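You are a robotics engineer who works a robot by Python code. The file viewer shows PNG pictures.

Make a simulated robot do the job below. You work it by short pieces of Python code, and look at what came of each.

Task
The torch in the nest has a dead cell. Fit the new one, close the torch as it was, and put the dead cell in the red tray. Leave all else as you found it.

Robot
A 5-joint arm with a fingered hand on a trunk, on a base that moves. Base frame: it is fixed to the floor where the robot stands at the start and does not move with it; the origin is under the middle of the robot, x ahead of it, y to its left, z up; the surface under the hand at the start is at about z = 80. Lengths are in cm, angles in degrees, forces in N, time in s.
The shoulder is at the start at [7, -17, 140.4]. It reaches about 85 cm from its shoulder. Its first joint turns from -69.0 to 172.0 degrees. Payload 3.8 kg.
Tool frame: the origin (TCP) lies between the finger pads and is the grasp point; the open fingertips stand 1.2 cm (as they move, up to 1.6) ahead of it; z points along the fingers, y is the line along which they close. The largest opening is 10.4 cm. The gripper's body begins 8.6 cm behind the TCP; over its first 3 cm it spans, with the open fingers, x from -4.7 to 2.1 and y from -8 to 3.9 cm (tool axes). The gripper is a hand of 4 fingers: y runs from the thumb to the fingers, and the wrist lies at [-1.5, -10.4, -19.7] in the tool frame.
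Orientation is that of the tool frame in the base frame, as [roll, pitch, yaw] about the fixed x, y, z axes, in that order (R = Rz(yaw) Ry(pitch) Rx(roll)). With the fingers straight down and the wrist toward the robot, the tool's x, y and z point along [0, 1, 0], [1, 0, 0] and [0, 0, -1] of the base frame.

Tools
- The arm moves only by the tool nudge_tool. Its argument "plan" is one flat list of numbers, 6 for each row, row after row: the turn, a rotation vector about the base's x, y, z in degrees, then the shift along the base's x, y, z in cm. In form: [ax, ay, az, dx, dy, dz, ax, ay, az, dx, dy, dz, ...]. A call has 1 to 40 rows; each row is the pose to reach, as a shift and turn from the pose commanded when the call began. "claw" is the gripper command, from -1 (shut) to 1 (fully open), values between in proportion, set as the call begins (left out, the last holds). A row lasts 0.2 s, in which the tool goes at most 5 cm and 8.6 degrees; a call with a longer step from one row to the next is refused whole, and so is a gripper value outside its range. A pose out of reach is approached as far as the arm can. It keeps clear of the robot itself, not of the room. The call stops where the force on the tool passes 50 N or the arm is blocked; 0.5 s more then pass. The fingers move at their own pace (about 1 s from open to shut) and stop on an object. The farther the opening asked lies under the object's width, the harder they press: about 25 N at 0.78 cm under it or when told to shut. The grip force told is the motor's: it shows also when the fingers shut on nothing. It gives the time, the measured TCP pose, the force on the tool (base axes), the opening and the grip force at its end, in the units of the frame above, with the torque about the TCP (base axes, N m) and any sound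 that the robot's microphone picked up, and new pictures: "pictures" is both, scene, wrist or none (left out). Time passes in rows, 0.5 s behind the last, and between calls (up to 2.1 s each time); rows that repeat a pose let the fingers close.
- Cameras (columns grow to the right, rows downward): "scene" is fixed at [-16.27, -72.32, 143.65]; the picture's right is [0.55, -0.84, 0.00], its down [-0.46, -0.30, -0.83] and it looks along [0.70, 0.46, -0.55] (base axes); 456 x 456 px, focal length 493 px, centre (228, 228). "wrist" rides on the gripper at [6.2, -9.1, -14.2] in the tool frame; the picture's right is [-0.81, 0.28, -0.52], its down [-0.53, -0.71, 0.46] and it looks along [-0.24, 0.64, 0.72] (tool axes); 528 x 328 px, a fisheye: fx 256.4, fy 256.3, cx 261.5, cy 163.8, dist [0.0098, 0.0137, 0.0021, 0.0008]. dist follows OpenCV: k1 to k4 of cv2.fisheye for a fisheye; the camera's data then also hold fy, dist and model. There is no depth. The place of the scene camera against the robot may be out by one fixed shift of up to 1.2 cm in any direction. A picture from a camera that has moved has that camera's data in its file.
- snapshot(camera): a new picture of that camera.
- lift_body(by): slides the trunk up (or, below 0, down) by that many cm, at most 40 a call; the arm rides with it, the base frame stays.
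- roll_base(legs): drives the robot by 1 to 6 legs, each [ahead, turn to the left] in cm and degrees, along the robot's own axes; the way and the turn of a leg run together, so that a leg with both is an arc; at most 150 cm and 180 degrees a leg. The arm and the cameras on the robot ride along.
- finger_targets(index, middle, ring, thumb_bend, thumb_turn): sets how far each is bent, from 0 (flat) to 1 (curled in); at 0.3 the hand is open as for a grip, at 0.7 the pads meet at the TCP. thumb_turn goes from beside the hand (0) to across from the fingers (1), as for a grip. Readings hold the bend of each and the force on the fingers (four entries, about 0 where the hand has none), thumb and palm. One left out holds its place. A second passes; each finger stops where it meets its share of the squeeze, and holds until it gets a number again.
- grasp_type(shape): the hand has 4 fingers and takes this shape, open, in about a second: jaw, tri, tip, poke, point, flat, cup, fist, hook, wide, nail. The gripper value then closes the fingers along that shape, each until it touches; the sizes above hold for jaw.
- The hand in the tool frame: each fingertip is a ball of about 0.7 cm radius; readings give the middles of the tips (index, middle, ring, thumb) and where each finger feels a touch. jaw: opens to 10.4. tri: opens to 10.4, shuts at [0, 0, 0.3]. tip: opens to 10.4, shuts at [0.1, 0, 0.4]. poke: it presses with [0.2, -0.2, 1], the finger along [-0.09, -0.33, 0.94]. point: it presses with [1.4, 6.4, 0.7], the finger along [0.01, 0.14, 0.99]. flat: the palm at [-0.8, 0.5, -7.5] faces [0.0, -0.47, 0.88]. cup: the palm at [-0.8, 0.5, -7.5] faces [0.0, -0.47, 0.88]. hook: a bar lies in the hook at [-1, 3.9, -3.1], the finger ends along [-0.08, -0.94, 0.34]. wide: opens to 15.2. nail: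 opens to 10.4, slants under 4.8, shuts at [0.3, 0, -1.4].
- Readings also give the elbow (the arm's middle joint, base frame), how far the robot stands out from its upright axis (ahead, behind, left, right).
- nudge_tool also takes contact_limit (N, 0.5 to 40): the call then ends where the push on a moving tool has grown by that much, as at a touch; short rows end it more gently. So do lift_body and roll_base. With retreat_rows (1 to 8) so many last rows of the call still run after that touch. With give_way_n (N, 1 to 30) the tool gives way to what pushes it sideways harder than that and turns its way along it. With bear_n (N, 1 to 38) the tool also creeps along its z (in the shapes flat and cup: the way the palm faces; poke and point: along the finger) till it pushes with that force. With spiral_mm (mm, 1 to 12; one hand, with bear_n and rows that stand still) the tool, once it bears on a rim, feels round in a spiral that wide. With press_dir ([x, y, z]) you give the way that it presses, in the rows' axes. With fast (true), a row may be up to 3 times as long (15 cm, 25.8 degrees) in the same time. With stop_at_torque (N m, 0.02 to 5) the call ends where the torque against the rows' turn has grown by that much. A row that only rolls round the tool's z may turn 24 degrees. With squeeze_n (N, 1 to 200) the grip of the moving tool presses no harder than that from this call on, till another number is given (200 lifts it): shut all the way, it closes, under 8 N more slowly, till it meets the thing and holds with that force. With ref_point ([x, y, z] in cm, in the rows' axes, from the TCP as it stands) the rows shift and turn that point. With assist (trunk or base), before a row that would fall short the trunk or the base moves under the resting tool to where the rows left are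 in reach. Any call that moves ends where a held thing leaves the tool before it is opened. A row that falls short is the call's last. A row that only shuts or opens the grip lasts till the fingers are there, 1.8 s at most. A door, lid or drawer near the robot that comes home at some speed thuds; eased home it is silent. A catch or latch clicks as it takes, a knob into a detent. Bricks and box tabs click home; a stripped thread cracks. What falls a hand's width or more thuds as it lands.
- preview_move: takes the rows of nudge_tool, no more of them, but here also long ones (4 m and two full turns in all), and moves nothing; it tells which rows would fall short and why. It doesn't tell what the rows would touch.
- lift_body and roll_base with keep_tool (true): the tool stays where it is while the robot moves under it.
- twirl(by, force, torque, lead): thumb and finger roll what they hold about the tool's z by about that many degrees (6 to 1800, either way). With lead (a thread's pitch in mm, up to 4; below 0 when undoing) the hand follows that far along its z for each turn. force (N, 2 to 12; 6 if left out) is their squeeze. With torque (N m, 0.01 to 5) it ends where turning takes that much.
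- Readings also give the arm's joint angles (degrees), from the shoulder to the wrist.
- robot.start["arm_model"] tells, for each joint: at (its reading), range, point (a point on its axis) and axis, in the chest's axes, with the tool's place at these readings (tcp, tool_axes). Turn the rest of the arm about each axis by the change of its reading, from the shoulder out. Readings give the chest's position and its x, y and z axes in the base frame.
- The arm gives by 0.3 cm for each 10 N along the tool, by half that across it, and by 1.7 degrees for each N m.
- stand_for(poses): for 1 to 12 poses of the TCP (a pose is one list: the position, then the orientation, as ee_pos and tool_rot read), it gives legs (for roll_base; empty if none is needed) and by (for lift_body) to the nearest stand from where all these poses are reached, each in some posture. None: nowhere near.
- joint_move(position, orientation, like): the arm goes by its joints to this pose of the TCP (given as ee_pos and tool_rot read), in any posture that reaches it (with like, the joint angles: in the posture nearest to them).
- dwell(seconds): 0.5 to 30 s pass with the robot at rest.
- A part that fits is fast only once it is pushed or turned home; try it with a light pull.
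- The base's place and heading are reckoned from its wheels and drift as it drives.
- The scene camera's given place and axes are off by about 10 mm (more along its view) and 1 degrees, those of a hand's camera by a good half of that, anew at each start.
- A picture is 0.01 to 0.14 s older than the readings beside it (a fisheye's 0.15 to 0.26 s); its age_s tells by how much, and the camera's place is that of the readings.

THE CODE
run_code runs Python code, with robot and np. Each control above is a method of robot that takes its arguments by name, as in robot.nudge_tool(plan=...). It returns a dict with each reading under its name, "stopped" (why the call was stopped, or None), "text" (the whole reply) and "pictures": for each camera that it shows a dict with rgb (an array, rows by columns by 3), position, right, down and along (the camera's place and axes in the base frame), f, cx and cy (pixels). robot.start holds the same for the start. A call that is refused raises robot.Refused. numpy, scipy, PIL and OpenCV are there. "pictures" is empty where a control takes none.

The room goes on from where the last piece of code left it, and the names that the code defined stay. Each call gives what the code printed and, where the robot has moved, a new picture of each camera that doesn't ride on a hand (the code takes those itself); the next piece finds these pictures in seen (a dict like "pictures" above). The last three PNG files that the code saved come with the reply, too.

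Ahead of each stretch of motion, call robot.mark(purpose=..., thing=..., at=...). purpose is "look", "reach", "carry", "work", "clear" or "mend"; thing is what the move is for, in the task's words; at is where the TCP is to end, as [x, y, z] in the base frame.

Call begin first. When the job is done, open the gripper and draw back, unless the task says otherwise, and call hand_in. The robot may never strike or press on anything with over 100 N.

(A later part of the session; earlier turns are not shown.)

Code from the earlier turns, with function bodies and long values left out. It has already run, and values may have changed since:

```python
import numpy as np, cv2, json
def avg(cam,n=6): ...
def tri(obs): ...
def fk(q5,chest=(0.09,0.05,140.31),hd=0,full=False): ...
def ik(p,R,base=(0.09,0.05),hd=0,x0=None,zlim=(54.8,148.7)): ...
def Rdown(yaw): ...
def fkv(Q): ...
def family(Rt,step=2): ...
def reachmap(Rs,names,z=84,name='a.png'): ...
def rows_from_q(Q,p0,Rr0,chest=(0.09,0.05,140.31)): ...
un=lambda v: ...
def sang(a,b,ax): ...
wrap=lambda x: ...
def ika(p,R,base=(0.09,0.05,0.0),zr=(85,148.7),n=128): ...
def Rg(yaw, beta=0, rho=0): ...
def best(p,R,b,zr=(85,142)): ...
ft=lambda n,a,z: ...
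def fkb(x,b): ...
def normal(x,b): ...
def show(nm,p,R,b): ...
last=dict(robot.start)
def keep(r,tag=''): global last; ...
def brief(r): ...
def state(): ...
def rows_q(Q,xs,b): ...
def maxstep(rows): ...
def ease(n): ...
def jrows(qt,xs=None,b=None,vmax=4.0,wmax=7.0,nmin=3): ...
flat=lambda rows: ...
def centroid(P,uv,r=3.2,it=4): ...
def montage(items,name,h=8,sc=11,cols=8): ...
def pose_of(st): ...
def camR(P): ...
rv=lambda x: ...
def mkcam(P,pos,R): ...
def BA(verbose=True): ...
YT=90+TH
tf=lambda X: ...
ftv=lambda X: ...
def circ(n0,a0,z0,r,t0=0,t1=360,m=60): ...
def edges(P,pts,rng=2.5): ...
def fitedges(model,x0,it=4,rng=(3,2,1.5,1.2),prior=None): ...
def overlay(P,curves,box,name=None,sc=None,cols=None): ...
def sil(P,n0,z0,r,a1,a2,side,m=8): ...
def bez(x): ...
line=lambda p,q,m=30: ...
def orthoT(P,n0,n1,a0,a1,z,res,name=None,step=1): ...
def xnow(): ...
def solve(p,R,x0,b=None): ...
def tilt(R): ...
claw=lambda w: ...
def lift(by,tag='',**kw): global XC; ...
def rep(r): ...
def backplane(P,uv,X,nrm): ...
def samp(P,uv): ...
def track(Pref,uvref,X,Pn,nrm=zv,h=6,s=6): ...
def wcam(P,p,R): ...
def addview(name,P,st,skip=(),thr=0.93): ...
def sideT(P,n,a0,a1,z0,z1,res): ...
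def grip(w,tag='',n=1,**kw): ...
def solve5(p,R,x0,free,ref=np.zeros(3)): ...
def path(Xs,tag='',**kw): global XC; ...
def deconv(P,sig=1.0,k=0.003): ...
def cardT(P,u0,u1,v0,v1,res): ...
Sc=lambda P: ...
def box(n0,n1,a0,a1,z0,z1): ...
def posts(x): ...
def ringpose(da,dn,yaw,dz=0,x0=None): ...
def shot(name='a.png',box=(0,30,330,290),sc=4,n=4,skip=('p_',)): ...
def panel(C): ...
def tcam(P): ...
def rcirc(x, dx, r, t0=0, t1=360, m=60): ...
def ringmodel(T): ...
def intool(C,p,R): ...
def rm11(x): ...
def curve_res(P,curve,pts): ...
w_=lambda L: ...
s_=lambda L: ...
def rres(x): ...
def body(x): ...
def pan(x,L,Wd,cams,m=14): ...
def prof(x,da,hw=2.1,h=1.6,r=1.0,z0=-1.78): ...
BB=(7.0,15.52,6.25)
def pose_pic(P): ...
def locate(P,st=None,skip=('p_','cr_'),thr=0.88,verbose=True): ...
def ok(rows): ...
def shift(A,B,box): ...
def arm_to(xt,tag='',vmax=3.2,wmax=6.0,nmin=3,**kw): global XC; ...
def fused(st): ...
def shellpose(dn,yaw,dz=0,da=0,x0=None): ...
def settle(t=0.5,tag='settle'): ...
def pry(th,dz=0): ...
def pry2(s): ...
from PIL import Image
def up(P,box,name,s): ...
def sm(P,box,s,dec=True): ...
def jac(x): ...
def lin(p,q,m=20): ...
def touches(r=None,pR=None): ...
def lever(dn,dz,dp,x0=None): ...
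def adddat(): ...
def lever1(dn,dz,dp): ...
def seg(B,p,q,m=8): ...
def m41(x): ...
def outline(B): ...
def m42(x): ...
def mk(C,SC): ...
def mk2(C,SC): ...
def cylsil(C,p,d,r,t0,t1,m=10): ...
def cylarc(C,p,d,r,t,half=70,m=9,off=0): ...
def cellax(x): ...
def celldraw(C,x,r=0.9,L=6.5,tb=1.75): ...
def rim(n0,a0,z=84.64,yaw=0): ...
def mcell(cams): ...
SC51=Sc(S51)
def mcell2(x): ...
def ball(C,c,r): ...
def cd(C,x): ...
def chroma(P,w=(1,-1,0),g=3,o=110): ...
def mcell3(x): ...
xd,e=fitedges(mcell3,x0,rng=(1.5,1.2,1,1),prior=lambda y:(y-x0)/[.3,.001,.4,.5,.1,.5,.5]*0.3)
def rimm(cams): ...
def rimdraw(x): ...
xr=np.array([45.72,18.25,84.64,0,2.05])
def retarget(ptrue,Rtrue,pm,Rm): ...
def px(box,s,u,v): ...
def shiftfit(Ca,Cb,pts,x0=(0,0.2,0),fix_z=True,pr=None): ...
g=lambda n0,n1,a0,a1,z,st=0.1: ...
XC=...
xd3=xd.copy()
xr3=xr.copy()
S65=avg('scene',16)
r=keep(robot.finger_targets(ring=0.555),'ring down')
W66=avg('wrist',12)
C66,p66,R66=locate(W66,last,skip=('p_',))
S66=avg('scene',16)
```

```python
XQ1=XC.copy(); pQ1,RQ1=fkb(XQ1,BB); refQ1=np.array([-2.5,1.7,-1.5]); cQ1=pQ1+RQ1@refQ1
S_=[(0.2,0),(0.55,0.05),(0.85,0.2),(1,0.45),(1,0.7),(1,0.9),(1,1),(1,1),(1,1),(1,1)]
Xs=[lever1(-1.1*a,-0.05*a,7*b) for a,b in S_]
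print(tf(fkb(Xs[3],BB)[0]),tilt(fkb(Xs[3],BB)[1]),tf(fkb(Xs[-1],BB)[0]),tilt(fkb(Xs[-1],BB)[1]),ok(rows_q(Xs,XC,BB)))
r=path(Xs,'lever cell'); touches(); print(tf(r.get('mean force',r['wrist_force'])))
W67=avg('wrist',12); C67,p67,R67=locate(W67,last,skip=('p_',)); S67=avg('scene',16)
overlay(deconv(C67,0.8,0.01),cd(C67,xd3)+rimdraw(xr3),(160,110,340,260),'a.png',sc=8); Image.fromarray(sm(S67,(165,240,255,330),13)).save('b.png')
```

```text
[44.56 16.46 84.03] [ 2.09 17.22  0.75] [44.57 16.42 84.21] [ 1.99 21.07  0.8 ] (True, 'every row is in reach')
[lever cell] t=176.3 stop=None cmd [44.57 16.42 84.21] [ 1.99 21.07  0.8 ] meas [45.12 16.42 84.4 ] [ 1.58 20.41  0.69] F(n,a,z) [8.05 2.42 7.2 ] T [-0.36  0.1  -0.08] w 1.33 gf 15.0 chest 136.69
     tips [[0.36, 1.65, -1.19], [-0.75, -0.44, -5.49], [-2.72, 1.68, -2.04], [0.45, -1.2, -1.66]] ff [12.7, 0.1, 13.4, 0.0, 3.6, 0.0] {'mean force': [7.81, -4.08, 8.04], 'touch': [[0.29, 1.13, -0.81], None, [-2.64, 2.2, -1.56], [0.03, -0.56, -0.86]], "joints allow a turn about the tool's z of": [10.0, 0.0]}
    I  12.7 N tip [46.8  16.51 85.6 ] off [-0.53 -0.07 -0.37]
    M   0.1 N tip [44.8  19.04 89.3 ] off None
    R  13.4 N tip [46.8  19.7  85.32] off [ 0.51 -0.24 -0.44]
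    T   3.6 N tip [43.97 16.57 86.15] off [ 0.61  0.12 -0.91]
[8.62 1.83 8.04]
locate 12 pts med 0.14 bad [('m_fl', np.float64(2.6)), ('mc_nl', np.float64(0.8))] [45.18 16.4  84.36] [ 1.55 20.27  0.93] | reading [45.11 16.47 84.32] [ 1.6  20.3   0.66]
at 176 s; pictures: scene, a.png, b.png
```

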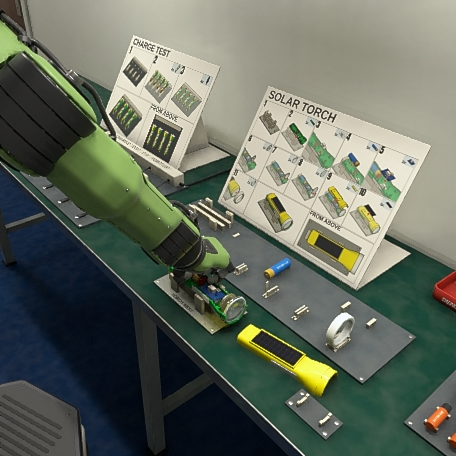

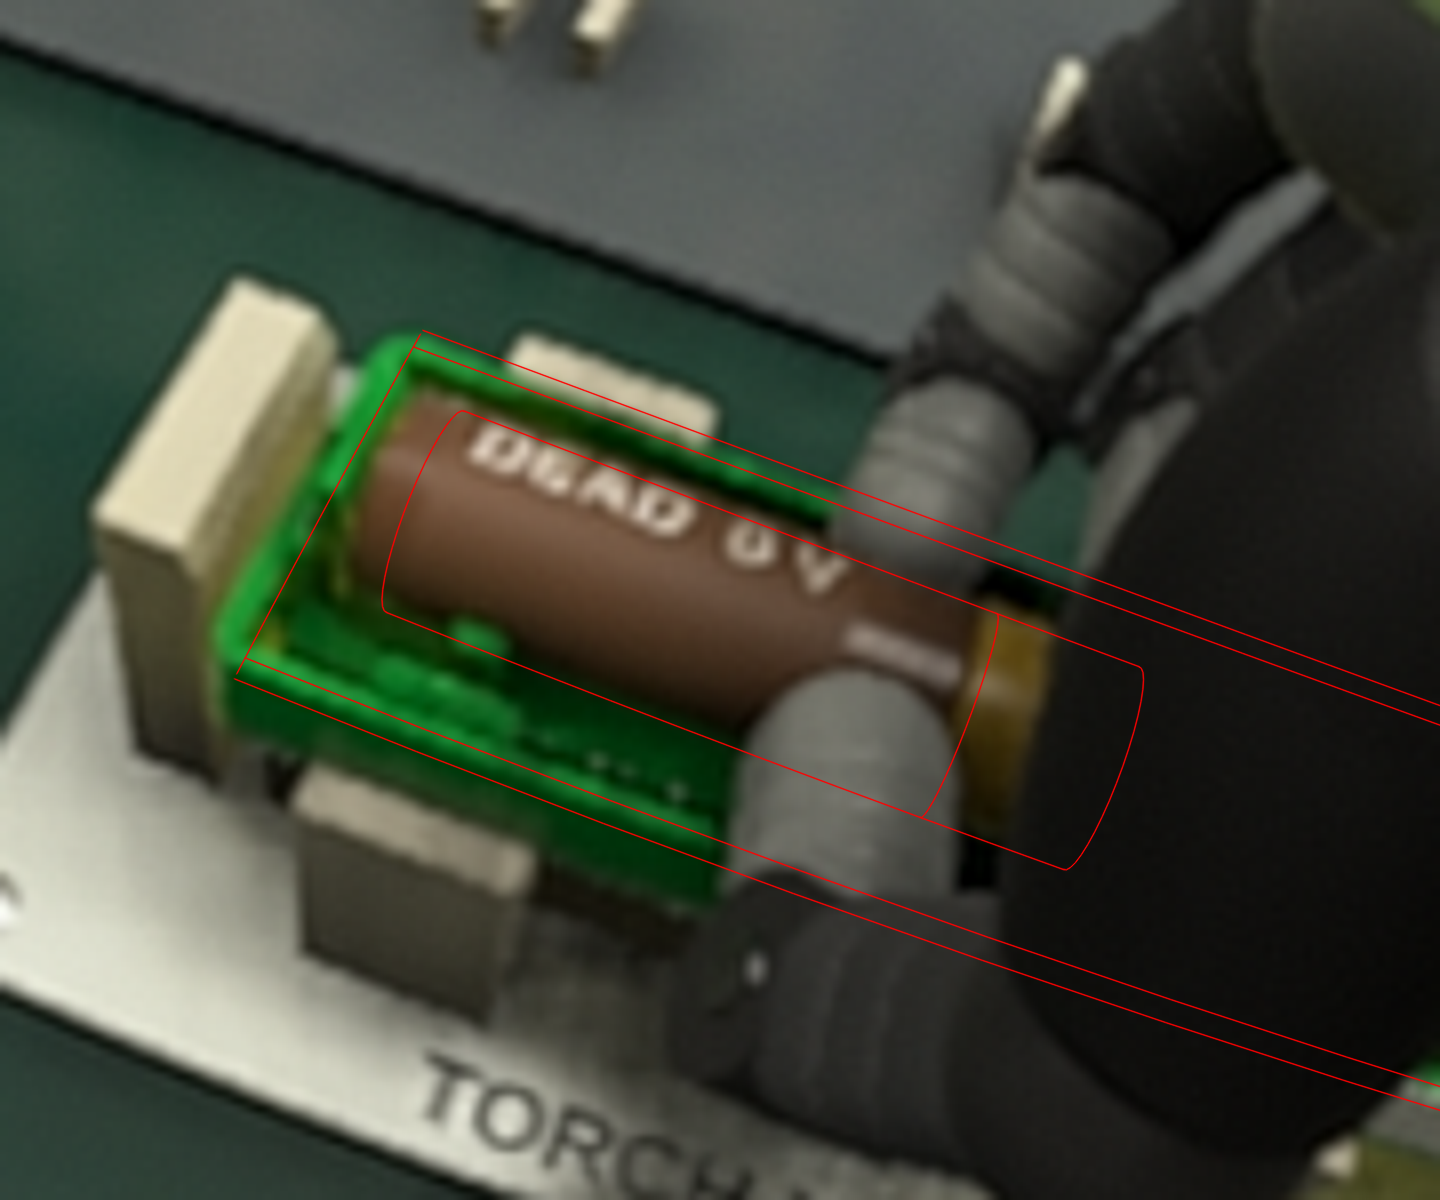

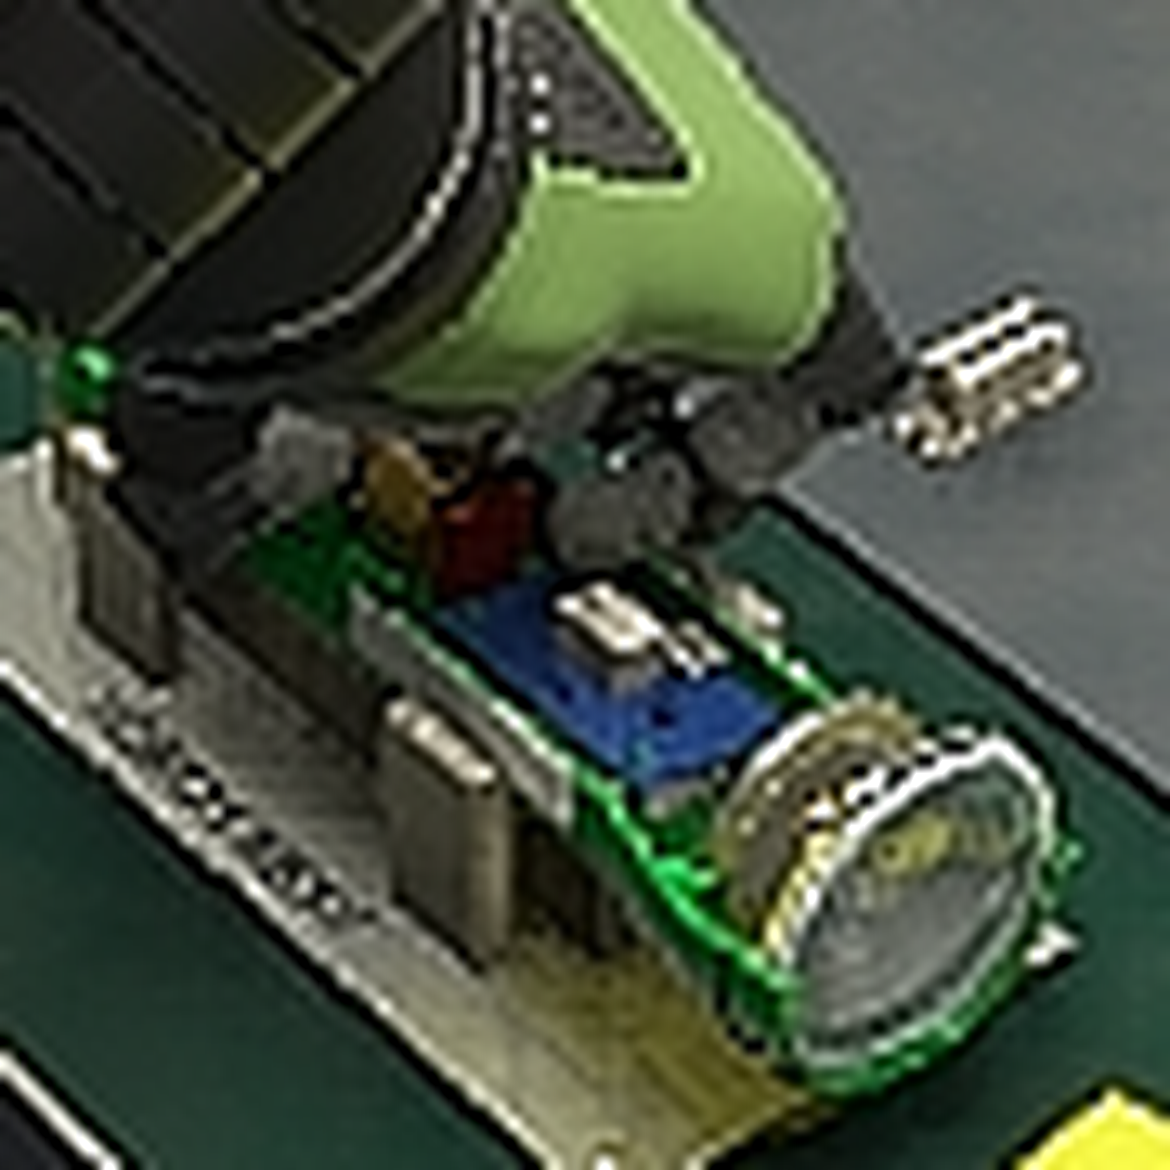

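```python
robot.mark(purpose='mend',thing='dead cell',at=[float(v) for v in ft(45.75,15.4,83.9)])
r=arm_to(lever1(0.0,0.05,-1.0),'back',nmin=4); touches()
r=grip(2.2,'let go'); touches()
XN=solve(ft(45.72,15.35,84.55),Rg(YT-0.5,6),XC); print(XN,XC)
r=lift(XN[5]-XC[5],'up')
r=arm_to(XN,'to middle'); touches()
W68=avg('wrist',16); C68,p68,R68=locate(W68,last,skip=('p_',)); S68=avg('scene',16); SC68=Sc(S68)
print('scene PCB',shiftfit(SC51,SC68,g(44.0,47.3,20.3,23.8,84.6),x0=(0,-0.1,0)))
overlay(deconv(C68,0.8,0.01),cd(C68,xd)+rimdraw(np.r_[45.72,18.04,xr[2:]]),(160,110,340,260),'a.png',sc=8); Image.fromarray(sm(S68,(165,240,255,330),13)).save('b.png')
```

```text
[back] t=177.5 stop=None cmd [45.68 16.52 83.86] [ 0.01 13.08  0.43] meas [45.7  16.47 83.89] [-0.19 12.79  0.92] F(n,a,z) [-5.63  1.78  9.2 ] T [-0.11  0.07 -0.28] w 1.3 gf 16.2 chest 136.52
     tips [[0.43, 1.34, -1.37], [-0.75, -0.44, -5.49], [-2.63, 1.65, -1.89], [0.41, -1.42, -1.6]] ff [9.9, 0.0, 12.4, 0.1, 10.4, 0.0] {'touch': [[0.18, 0.94, -1.02], None, [-2.13, 1.88, -1.31], [0.07, -0.98, -0.9]], "joints allow a turn about the tool's z of": [10.0, 0.0]}
    I   9.9 N tip [47.04 16.38 85.32] off [-0.4   0.16 -0.4 ]
    M   0.0 N tip [45.22 18.41 89.07] off None
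    R  12.4 N tip [47.3  19.48 85.15] off [ 0.24 -0.61 -0.45]
    T  10.4 N tip [44.28 16.4  85.54] off [ 0.44  0.18 -0.76]
[let go] t=179.2 stop=None cmd [45.68 16.52 83.86] [ 0.01 13.08  0.43] meas [45.89 16.34 83.85] [-0.14 13.05  0.57] F(n,a,z) [-0.4   0.42  0.4 ] T [ 0.01 -0.01 -0.01] w 2.25 gf 0.0 chest 136.48
     tips [[0.3, 1.86, -1.28], [-0.77, -0.36, -5.07], [-2.61, -0.25, -3.9], [0.31, -1.9, -1.71]] ff [0.5, 0.0, 0.0, 0.1, 0.0, 0.0] {'mean force': [-2.28, 0.24, 3.33], 'touch': [[0.01, 1.8, -0.75], None, None, None], "joints allow a turn about the tool's z of": [10.0, 0.0]}
    I   0.5 N tip [47.74 16.36 85.16] off [-0.06  0.16 -0.58]
    M   0.0 N tip [45.5  18.23 88.61] off None
    R   0.0 N tip [45.6  19.76 87.06] off None
    T   0.0 N tip [43.98 16.41 85.58] off None
[-49.21  64.08 100.93 -20.62  85.23 136.72] [-49.58  64.12  93.6   -7.45  89.53 136.6 ]
[up] t=180.0 stop=None cmd [45.68 16.52 83.98] [ 0.01 13.08  0.43] meas [45.75 16.4  84.05] [-0.23 12.97  0.6 ] F(n,a,z) [ 0.27  0.24 -0.1 ] T [-0.02 -0.    0.  ] w 2.22 gf 0.1 chest 136.83
     tips [[0.27, 1.91, -1.3], [-0.79, -0.36, -4.77], [-2.48, -0.58, -4.63], [0.16, -1.93, -1.5]] ff [0.0, 0.0, 0.0, 0.0, 0.0, 0.0] {}
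[to middle] t=181.0 stop=None cmd [45.72 15.35 84.55] [-0.03  6.    0.5 ] meas [45.8  15.13 84.63] [-0.22  6.01  0.66] F(n,a,z) [-0.26  0.18  0.2 ] T [-0.01  0.    0.  ] w 2.18 gf 0.1 chest 136.81
     tips [[0.27, 1.91, -1.3], [-0.81, -0.4, -4.59], [-2.55, -0.7, -5.46], [0.18, -1.89, -1.5]] ff [0.1, 0.0, 0.0, 0.0, 0.0, 0.0] {"joints allow a turn about the tool's z of": [0.0, -10.0]}
    I   0.1 N tip [47.7  15.02 85.95] off None
    M   0.0 N tip [45.37 16.41 89.11] off None
    R   0.0 N tip [45.04 18.23 89.79] off None
    T   0.0 N tip [43.9  15.08 86.13] off None
locate 12 pts med 0.33 bad [('s1', np.float64(1.0)), ('nc_nr', np.float64(0.7)), ('mc_nl', np.float64(0.8))] [45.86 15.32 84.46] [-0.39  7.11  0.83] | reading [45.74 15.09 84.58] [-0.27  6.    0.61]
scene PCB (array([ 0.23, -0.32,  0.12]), np.float64(0.19647809804974634))
at 181 s; pictures: scene, a.png, b.png
```

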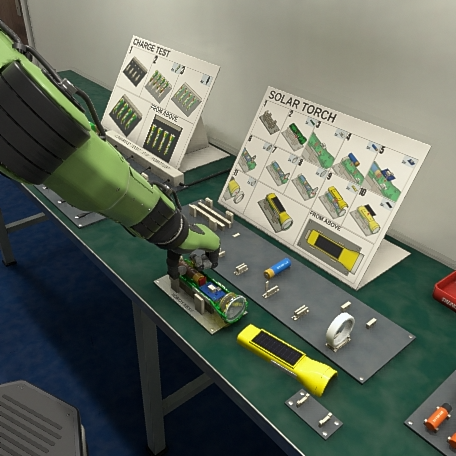

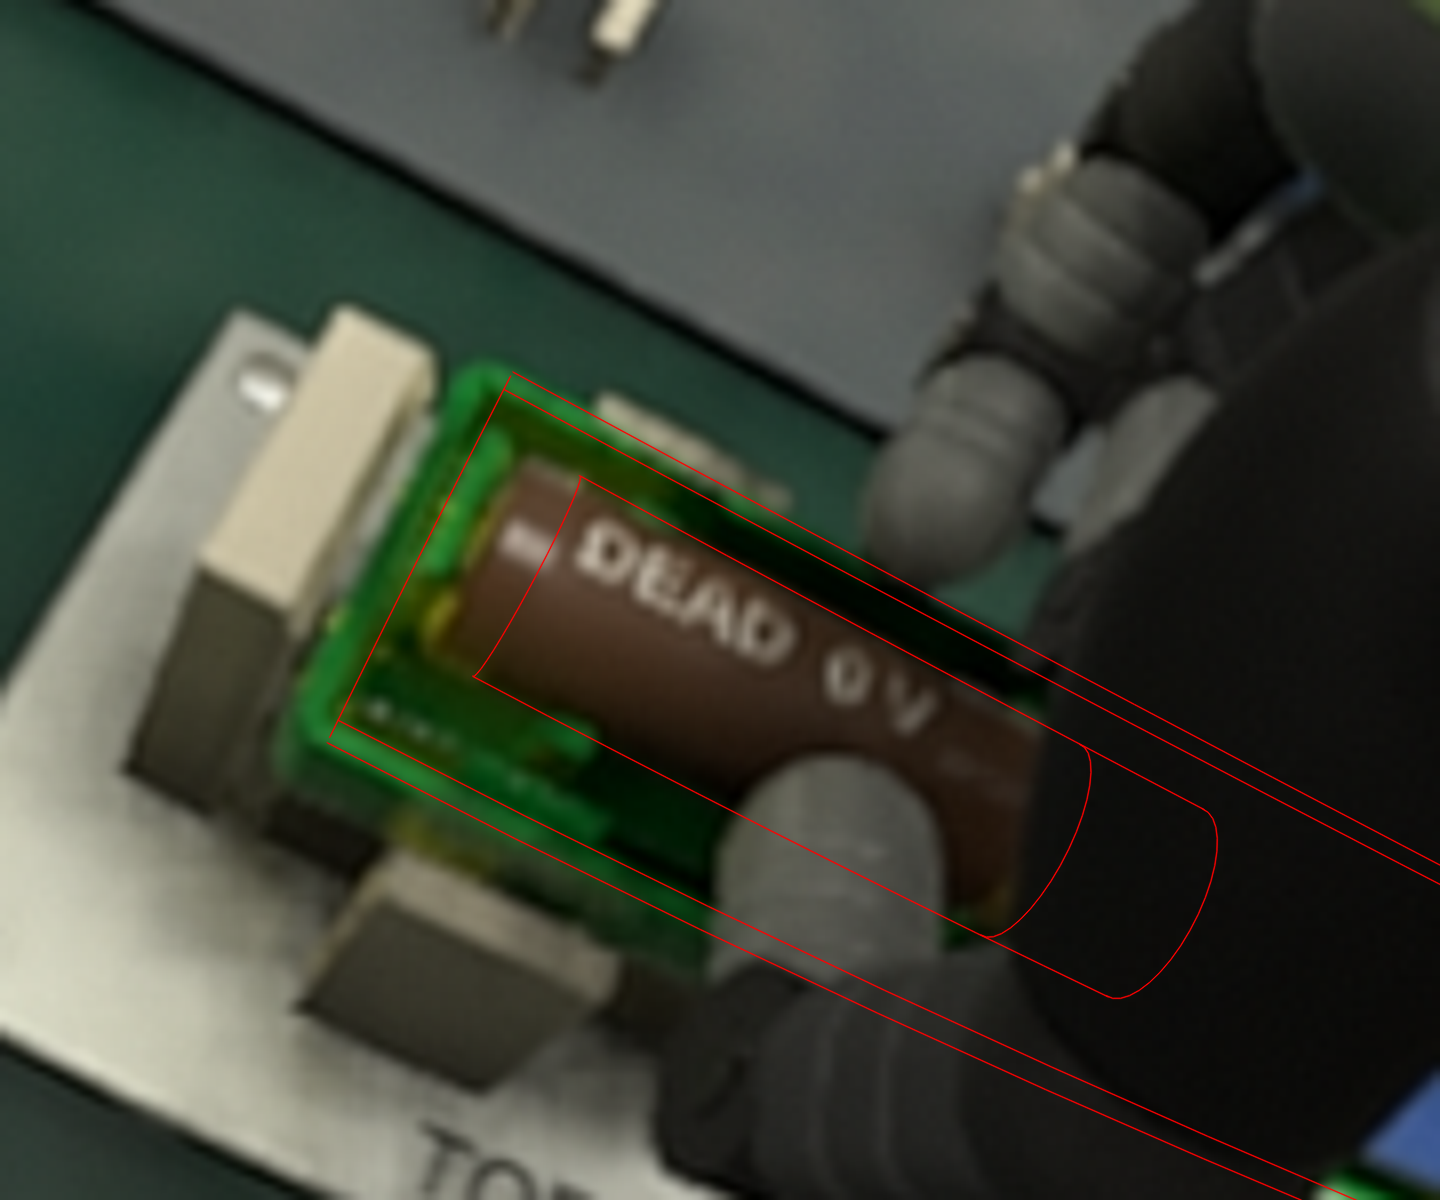

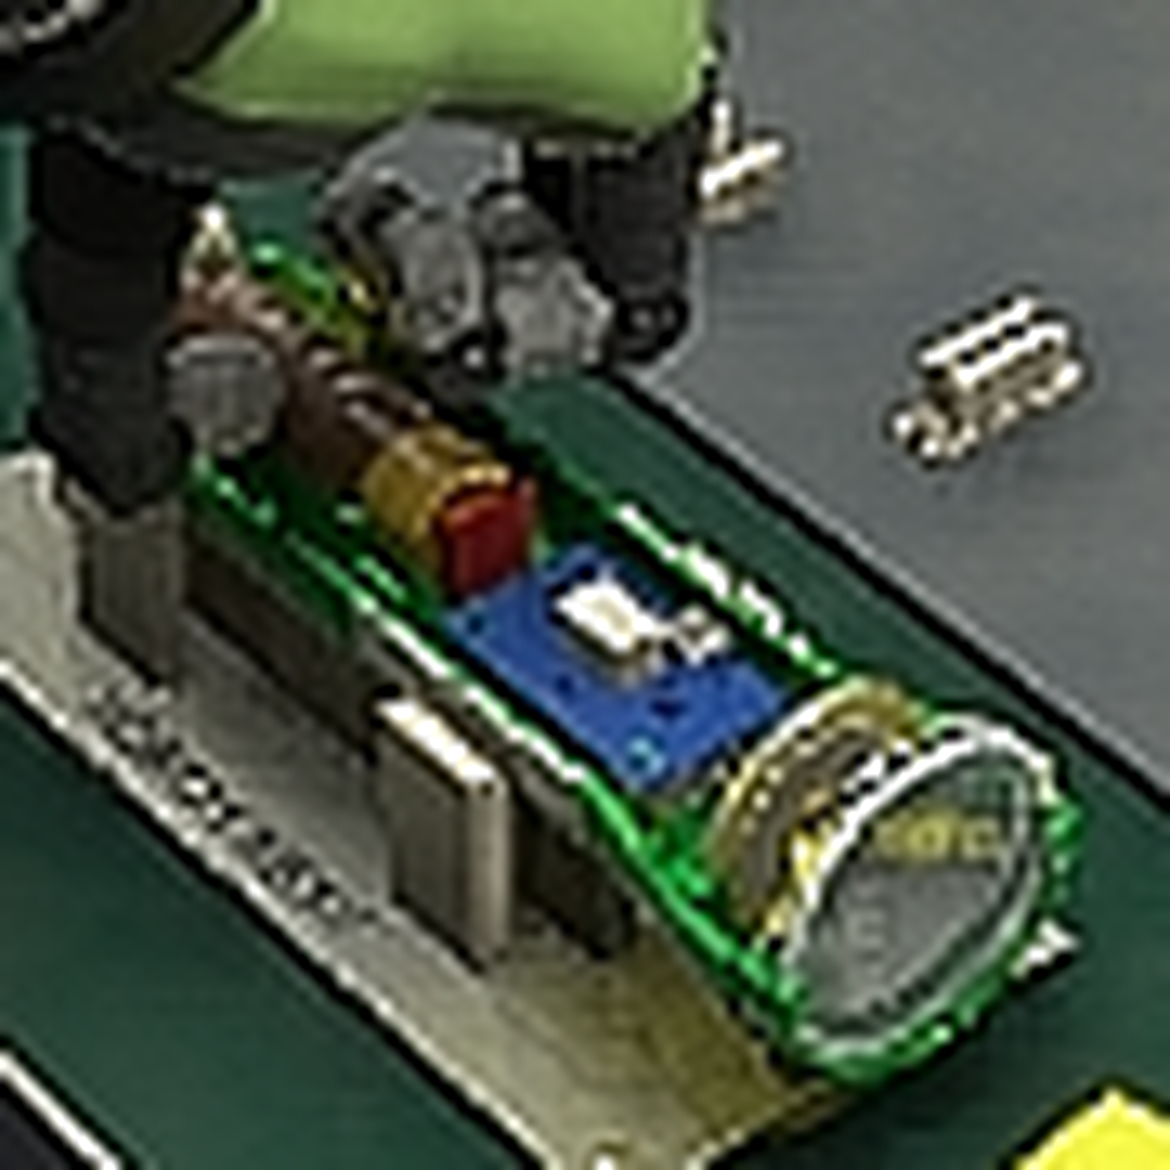

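```python
import inspect
P=avg('wrist',6); C,p,R=locate(P,last)
up(P,(0,0,528,328),'a.png',2.4)
up(P,(130,40,400,260),'b.png',4.5)
S=avg('scene',6); up(S,(120,150,330,330),'c.png',5)
touches(pR=(p,R))
```

```text
locate 12 pts med 0.32 bad [('s1', np.float64(1.0)), ('nc_nr', np.float64(0.7)), ('mc_nl', np.float64(0.8))] [45.86 15.32 84.46] [-0.39  7.11  0.83] | reading [45.74 15.09 84.58] [-0.27  6.    0.61]
    I   0.1 N tip [47.77 15.24 85.79] off None
    M   0.0 N tip [45.42 16.69 88.91] off None
    R   0.0 N tip [45.09 18.52 89.56] off None
    T   0.0 N tip [43.97 15.3  85.96] off None
at 181 s; pictures: a.png, b.png, c.png
```

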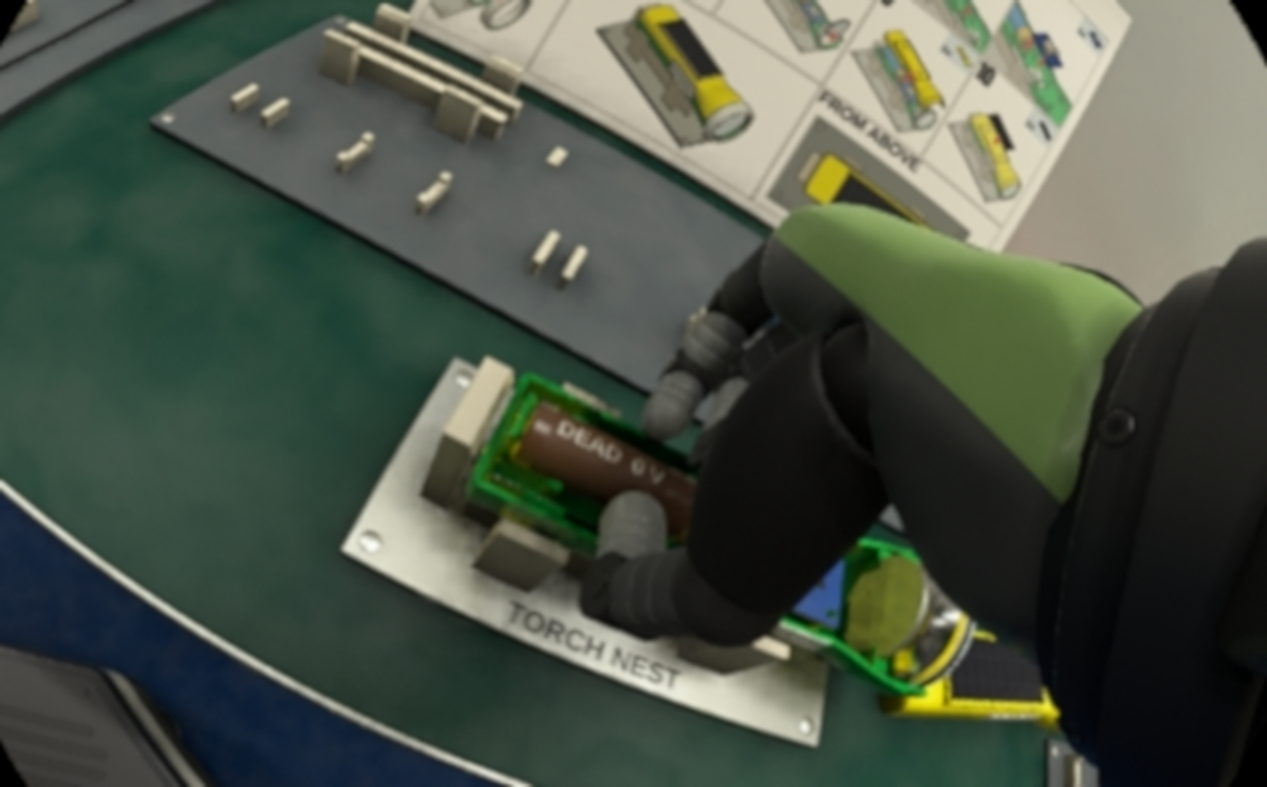

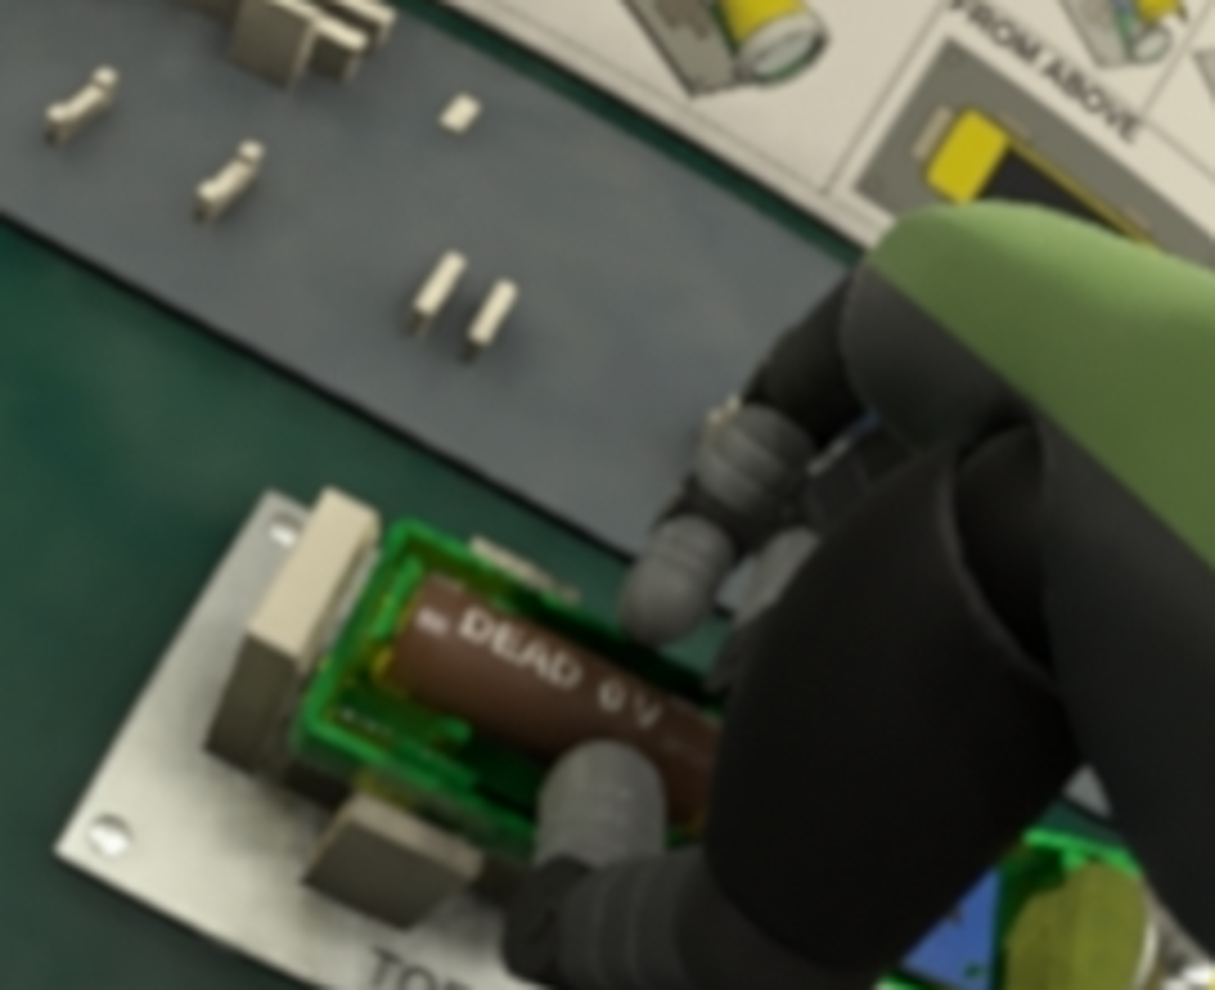

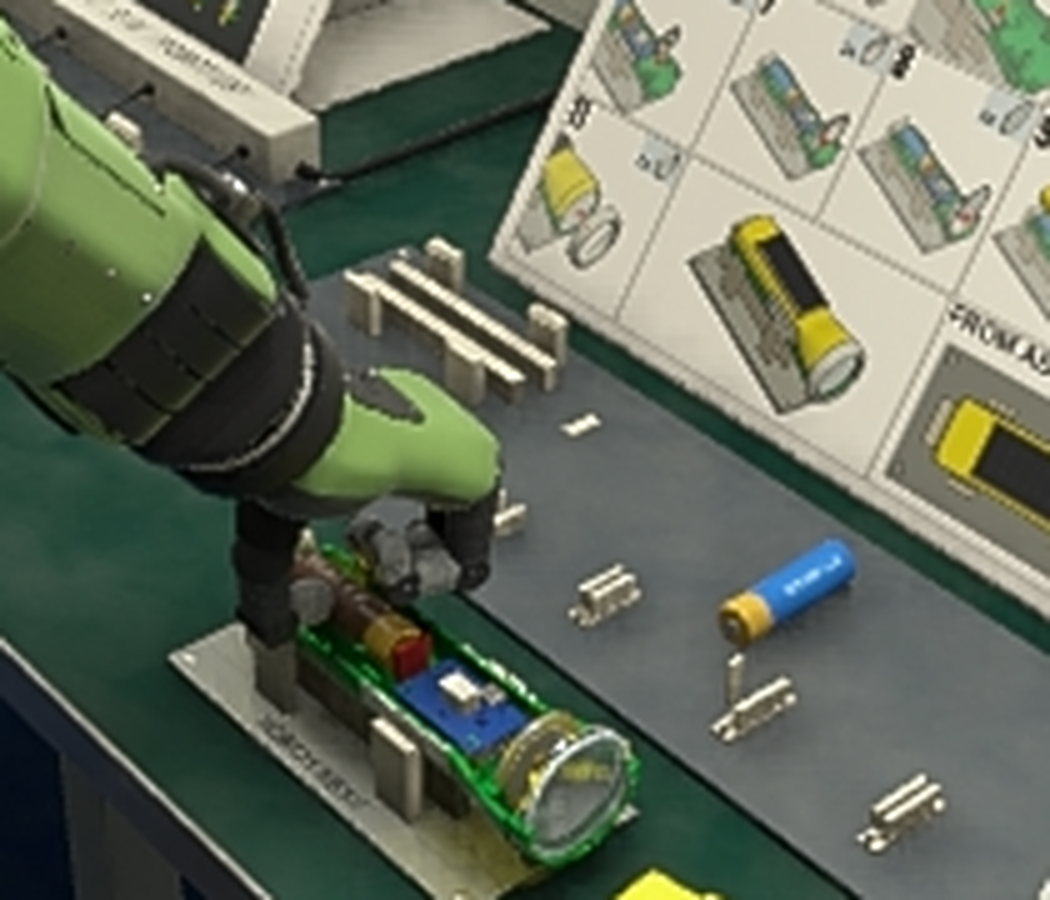

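```python
robot.mark(purpose='mend',thing='dead cell',at=ft(45.8,15.13,83.8).round(1).tolist())
r=lift(-0.9,'onto rims',contact_limit=5); XC=solve(*fused(last),xnow()); touches()
print(last['text'])
```

```text
[onto rims] t=182.2 stop=the force on the tool changed by as much as was asked; the commanded pose is now the measured one cmd [45.72 15.35 84.55] [-0.03  6.    0.5 ] meas [45.82 15.22 83.91] [-0.18  6.07  0.71] F(n,a,z) [-0.78 -0.2   1.6 ] T [0.02 0.   0.01] w 2.18 gf 0.1 chest 136.07
     tips [[0.21, 1.86, -1.37], [-0.81, -0.4, -4.59], [-2.55, -0.7, -5.46], [0.18, -1.89, -1.5]] ff [0.4, 0.0, 0.0, 0.0, 0.7, 0.0] {'touch': [[0.19, 1.78, -0.73], None, None, [-0.34, -2.2, -0.69]]}
    I   0.4 N tip [47.68 15.18 85.29] off [-0.08 -0.05 -0.64]
    M   0.0 N tip [45.39 16.51 88.38] off None
    R   0.0 N tip [45.07 18.33 89.06] off None
    T   0.7 N tip [43.93 15.18 85.41] off [-0.31  0.43 -0.86]
t: 182.2
ee_pos: [40.03, -26.99, 83.89]
tool_rot: [179.9, -6.1, 73.7]
wrist_force: [-0.7, 0.4, 1.6]
torque: [0.02, -0.01, 0.01]
grip_width: 2.18
grip_force: 0.1
shape: nail
bend: [0.72, 0.93, 0.95, 0.5, 1.0]
finger forces: [0.4, 0.0, 0.0, 0.0, 0.7, 0.0]
fingertips: [[0.21, 1.86, -1.37], [-0.81, -0.4, -4.59], [-2.55, -0.7, -5.46], [0.18, -1.89, -1.5]]
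touch: [[0.19, 1.78, -0.73], -, -, [-0.34, -2.2, -0.69]]
joint angles: [-48.9, 63.8, 0.0, 101.1, 0.0, -21.0, 85.1]
elbow: [9.76, -32.13, 123.96]
trunk travel left (down, up): [-81.3, 12.7]
robot x, y, heading: [7.28, 15.46, 6.0]
stands out: [34.1, 27.2, 30.9, 54.4]
chest position: [6.94, 15.43, 136.07]
chest axes: [[0.994, 0.1096, 0.0], [-0.1096, 0.994, 0.0003], [0.0001, -0.0003, 1.0]]
stopped: the force on the tool changed by as much as was asked; the commanded pose is now the measured one
at 182 s; pictures: scene
```

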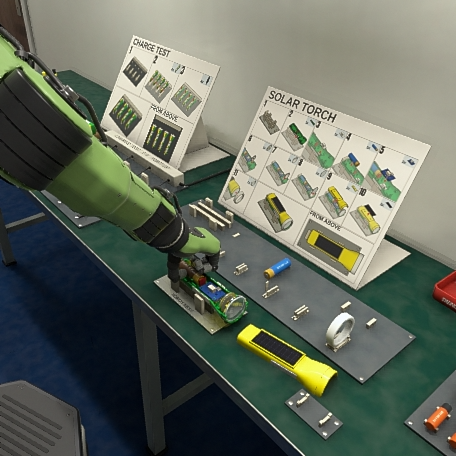

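```python
r=grip(None,'close on cell',n=1,squeeze_n=20); touches()
P=avg('wrist',4); up(P,(130,100,400,320),'b.png',4.5)
```

```text
[close on cell] t=182.9 stop=None cmd [45.82 15.22 83.91] [-0.18  6.07  0.71] meas [45.8  15.23 83.88] [-0.18  6.07  0.71] F(n,a,z) [-0.08 -0.29  0.2 ] T [-0.    0.02 -0.03] w 1.44 gf 20.0 chest 136.07
     tips [[0.29, 1.11, -1.39], [-0.81, -0.4, -4.59], [-2.55, -0.7, -5.46], [0.21, -1.75, -1.51]] ff [2.3, 0.0, 0.0, 0.1, 2.2, 0.0] {'mean force': [-0.3, -0.15, 0.9], 'touch': [[0.06, 0.71, -1.07], None, None, [0.2, -1.02, -1.18]], "joints allow a turn about the tool's z of": [0.0, -10.0]}
    I   2.3 N tip [46.91 15.1  85.29] off [-0.4   0.19 -0.34]
    M   0.0 N tip [45.38 16.51 88.36] off None
    R   0.0 N tip [45.05 18.33 89.04] off None
    T   2.2 N tip [44.05 15.15 85.4 ] off [ 0.73 -0.02 -0.33]
at 183 s; pictures: scene, b.png
```

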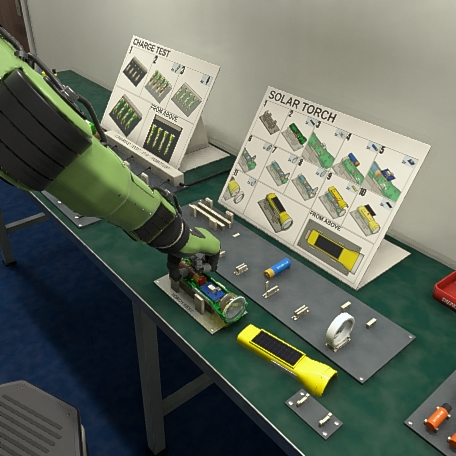

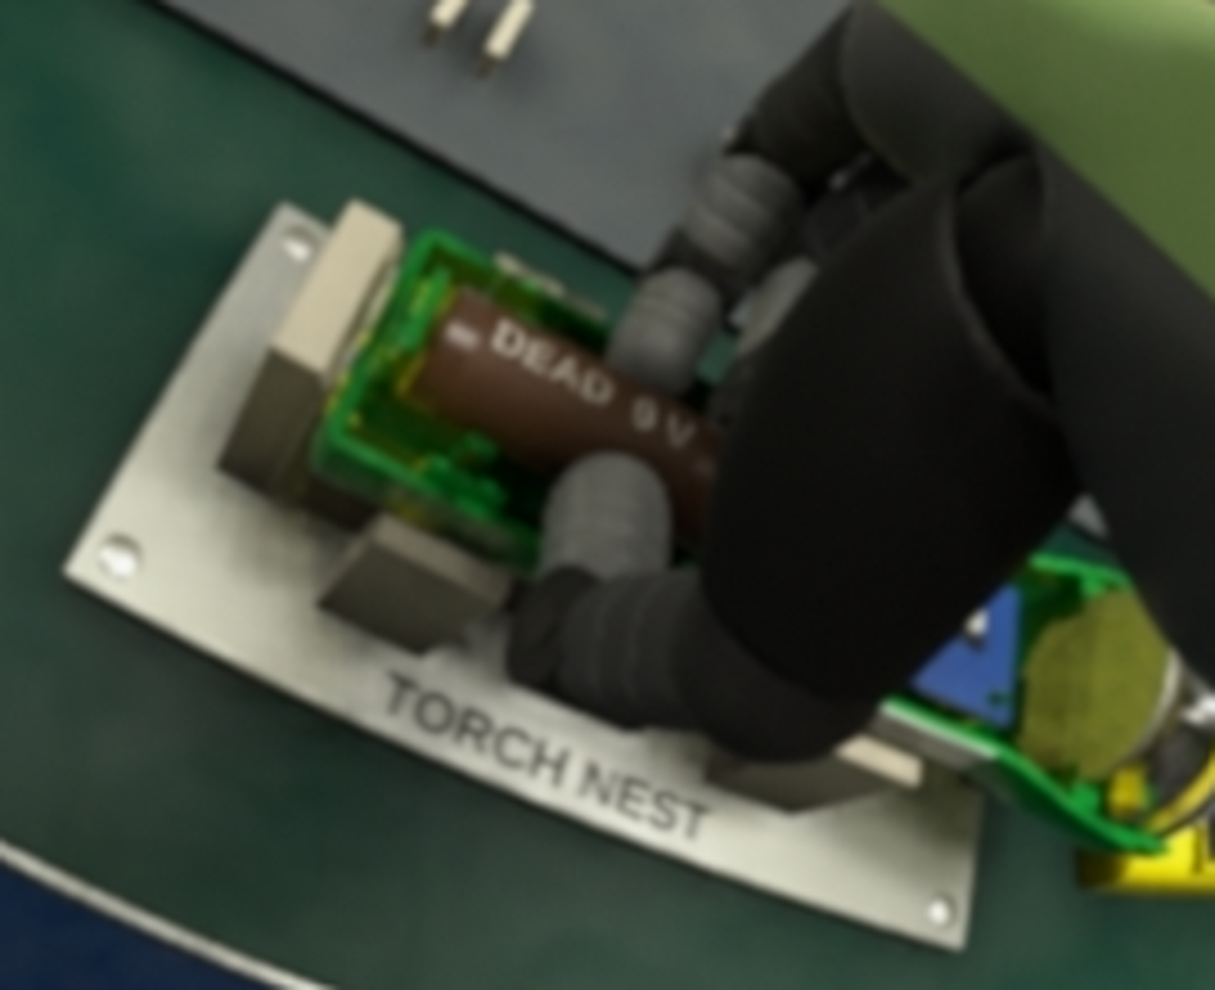

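```python
r=settle(0.5); touches()
```

```text
[settle] t=183.8 stop=None cmd [45.82 15.22 83.91] [-0.18  6.07  0.71] meas [45.81 15.19 83.89] [-0.18  6.11  0.68] F(n,a,z) [0.64 0.44 0.4 ] T [ 0.01 -0.    0.03] w 1.09 gf 20.1 chest 136.07
     tips [[0.54, 1.23, -1.31], [-0.75, -0.38, -5.55], [-2.55, -0.55, -6.26], [0.13, -1.47, -1.49]] ff [18.3, 0.0, 0.1, 0.1, 18.5, 0.0] {'mean force': [-0.74, -0.22, 0.55], 'touch': [[0.08, 0.83, -0.8], None, None, [-0.16, -0.93, -0.85]]}
    I  18.3 N tip [47.04 14.81 85.25] off [-0.4   0.4  -0.56]
    M   0.0 N tip [45.4  16.52 89.33] off None
    R   0.1 N tip [45.21 18.38 89.84] off None
    T  18.5 N tip [44.34 15.2  85.38] off [ 0.54  0.23 -0.67]
at 184 s; pictures: scene
```

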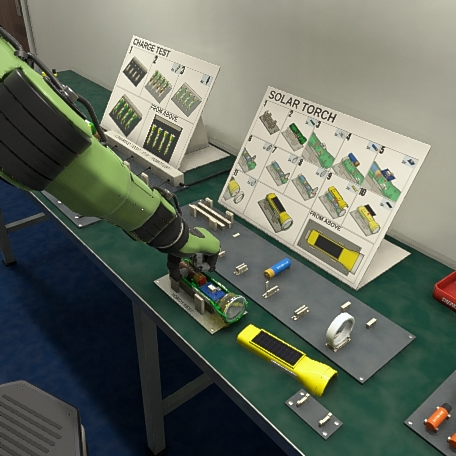

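```python
robot.mark(purpose='work',thing='dead cell',at=ft(45.8,15.2,83.4).round(1).tolist())
r=lift(-0.6,'crowbar',contact_limit=16); XC=solve(*fused(last),xnow()); touches()
print(r.get('heard'))
P=avg('wrist',4); up(P,(130,100,400,320),'b.png',4.5)
S=avg('scene',6); up(S,(140,220,280,340),'c.png',7)
```

```text
[crowbar] t=185.0 stop=the force on the tool changed by as much as was asked; the commanded pose is now the measured one cmd [45.82 15.22 83.91] [-0.18  6.07  0.71] meas [45.98 15.07 83.72] [0.   6.04 0.56] F(n,a,z) [-4.2   1.69  7.3 ] T [0.02 0.04 0.01] w 1.2 gf 19.9 chest 135.35
     tips [[0.51, 1.25, -1.44], [-0.71, -0.38, -5.88], [-2.57, -0.46, -6.55], [0.13, -1.47, -1.49]] ff [19.4, 0.0, 0.1, 0.0, 23.9, 0.0] {'touch': [[0.07, 0.81, -0.9], None, None, [0.05, -0.96, -1.06]]}
    I  19.4 N tip [47.24 14.72 85.2 ] off [-0.44  0.38 -0.58]
    M   0.0 N tip [45.59 16.39 89.49] off None
    R   0.1 N tip [45.49 18.31 89.96] off None
    T  23.9 N tip [44.51 15.08 85.21] off [ 0.51  0.04 -0.44]
None
at 185 s; pictures: scene, b.png, c.png
```

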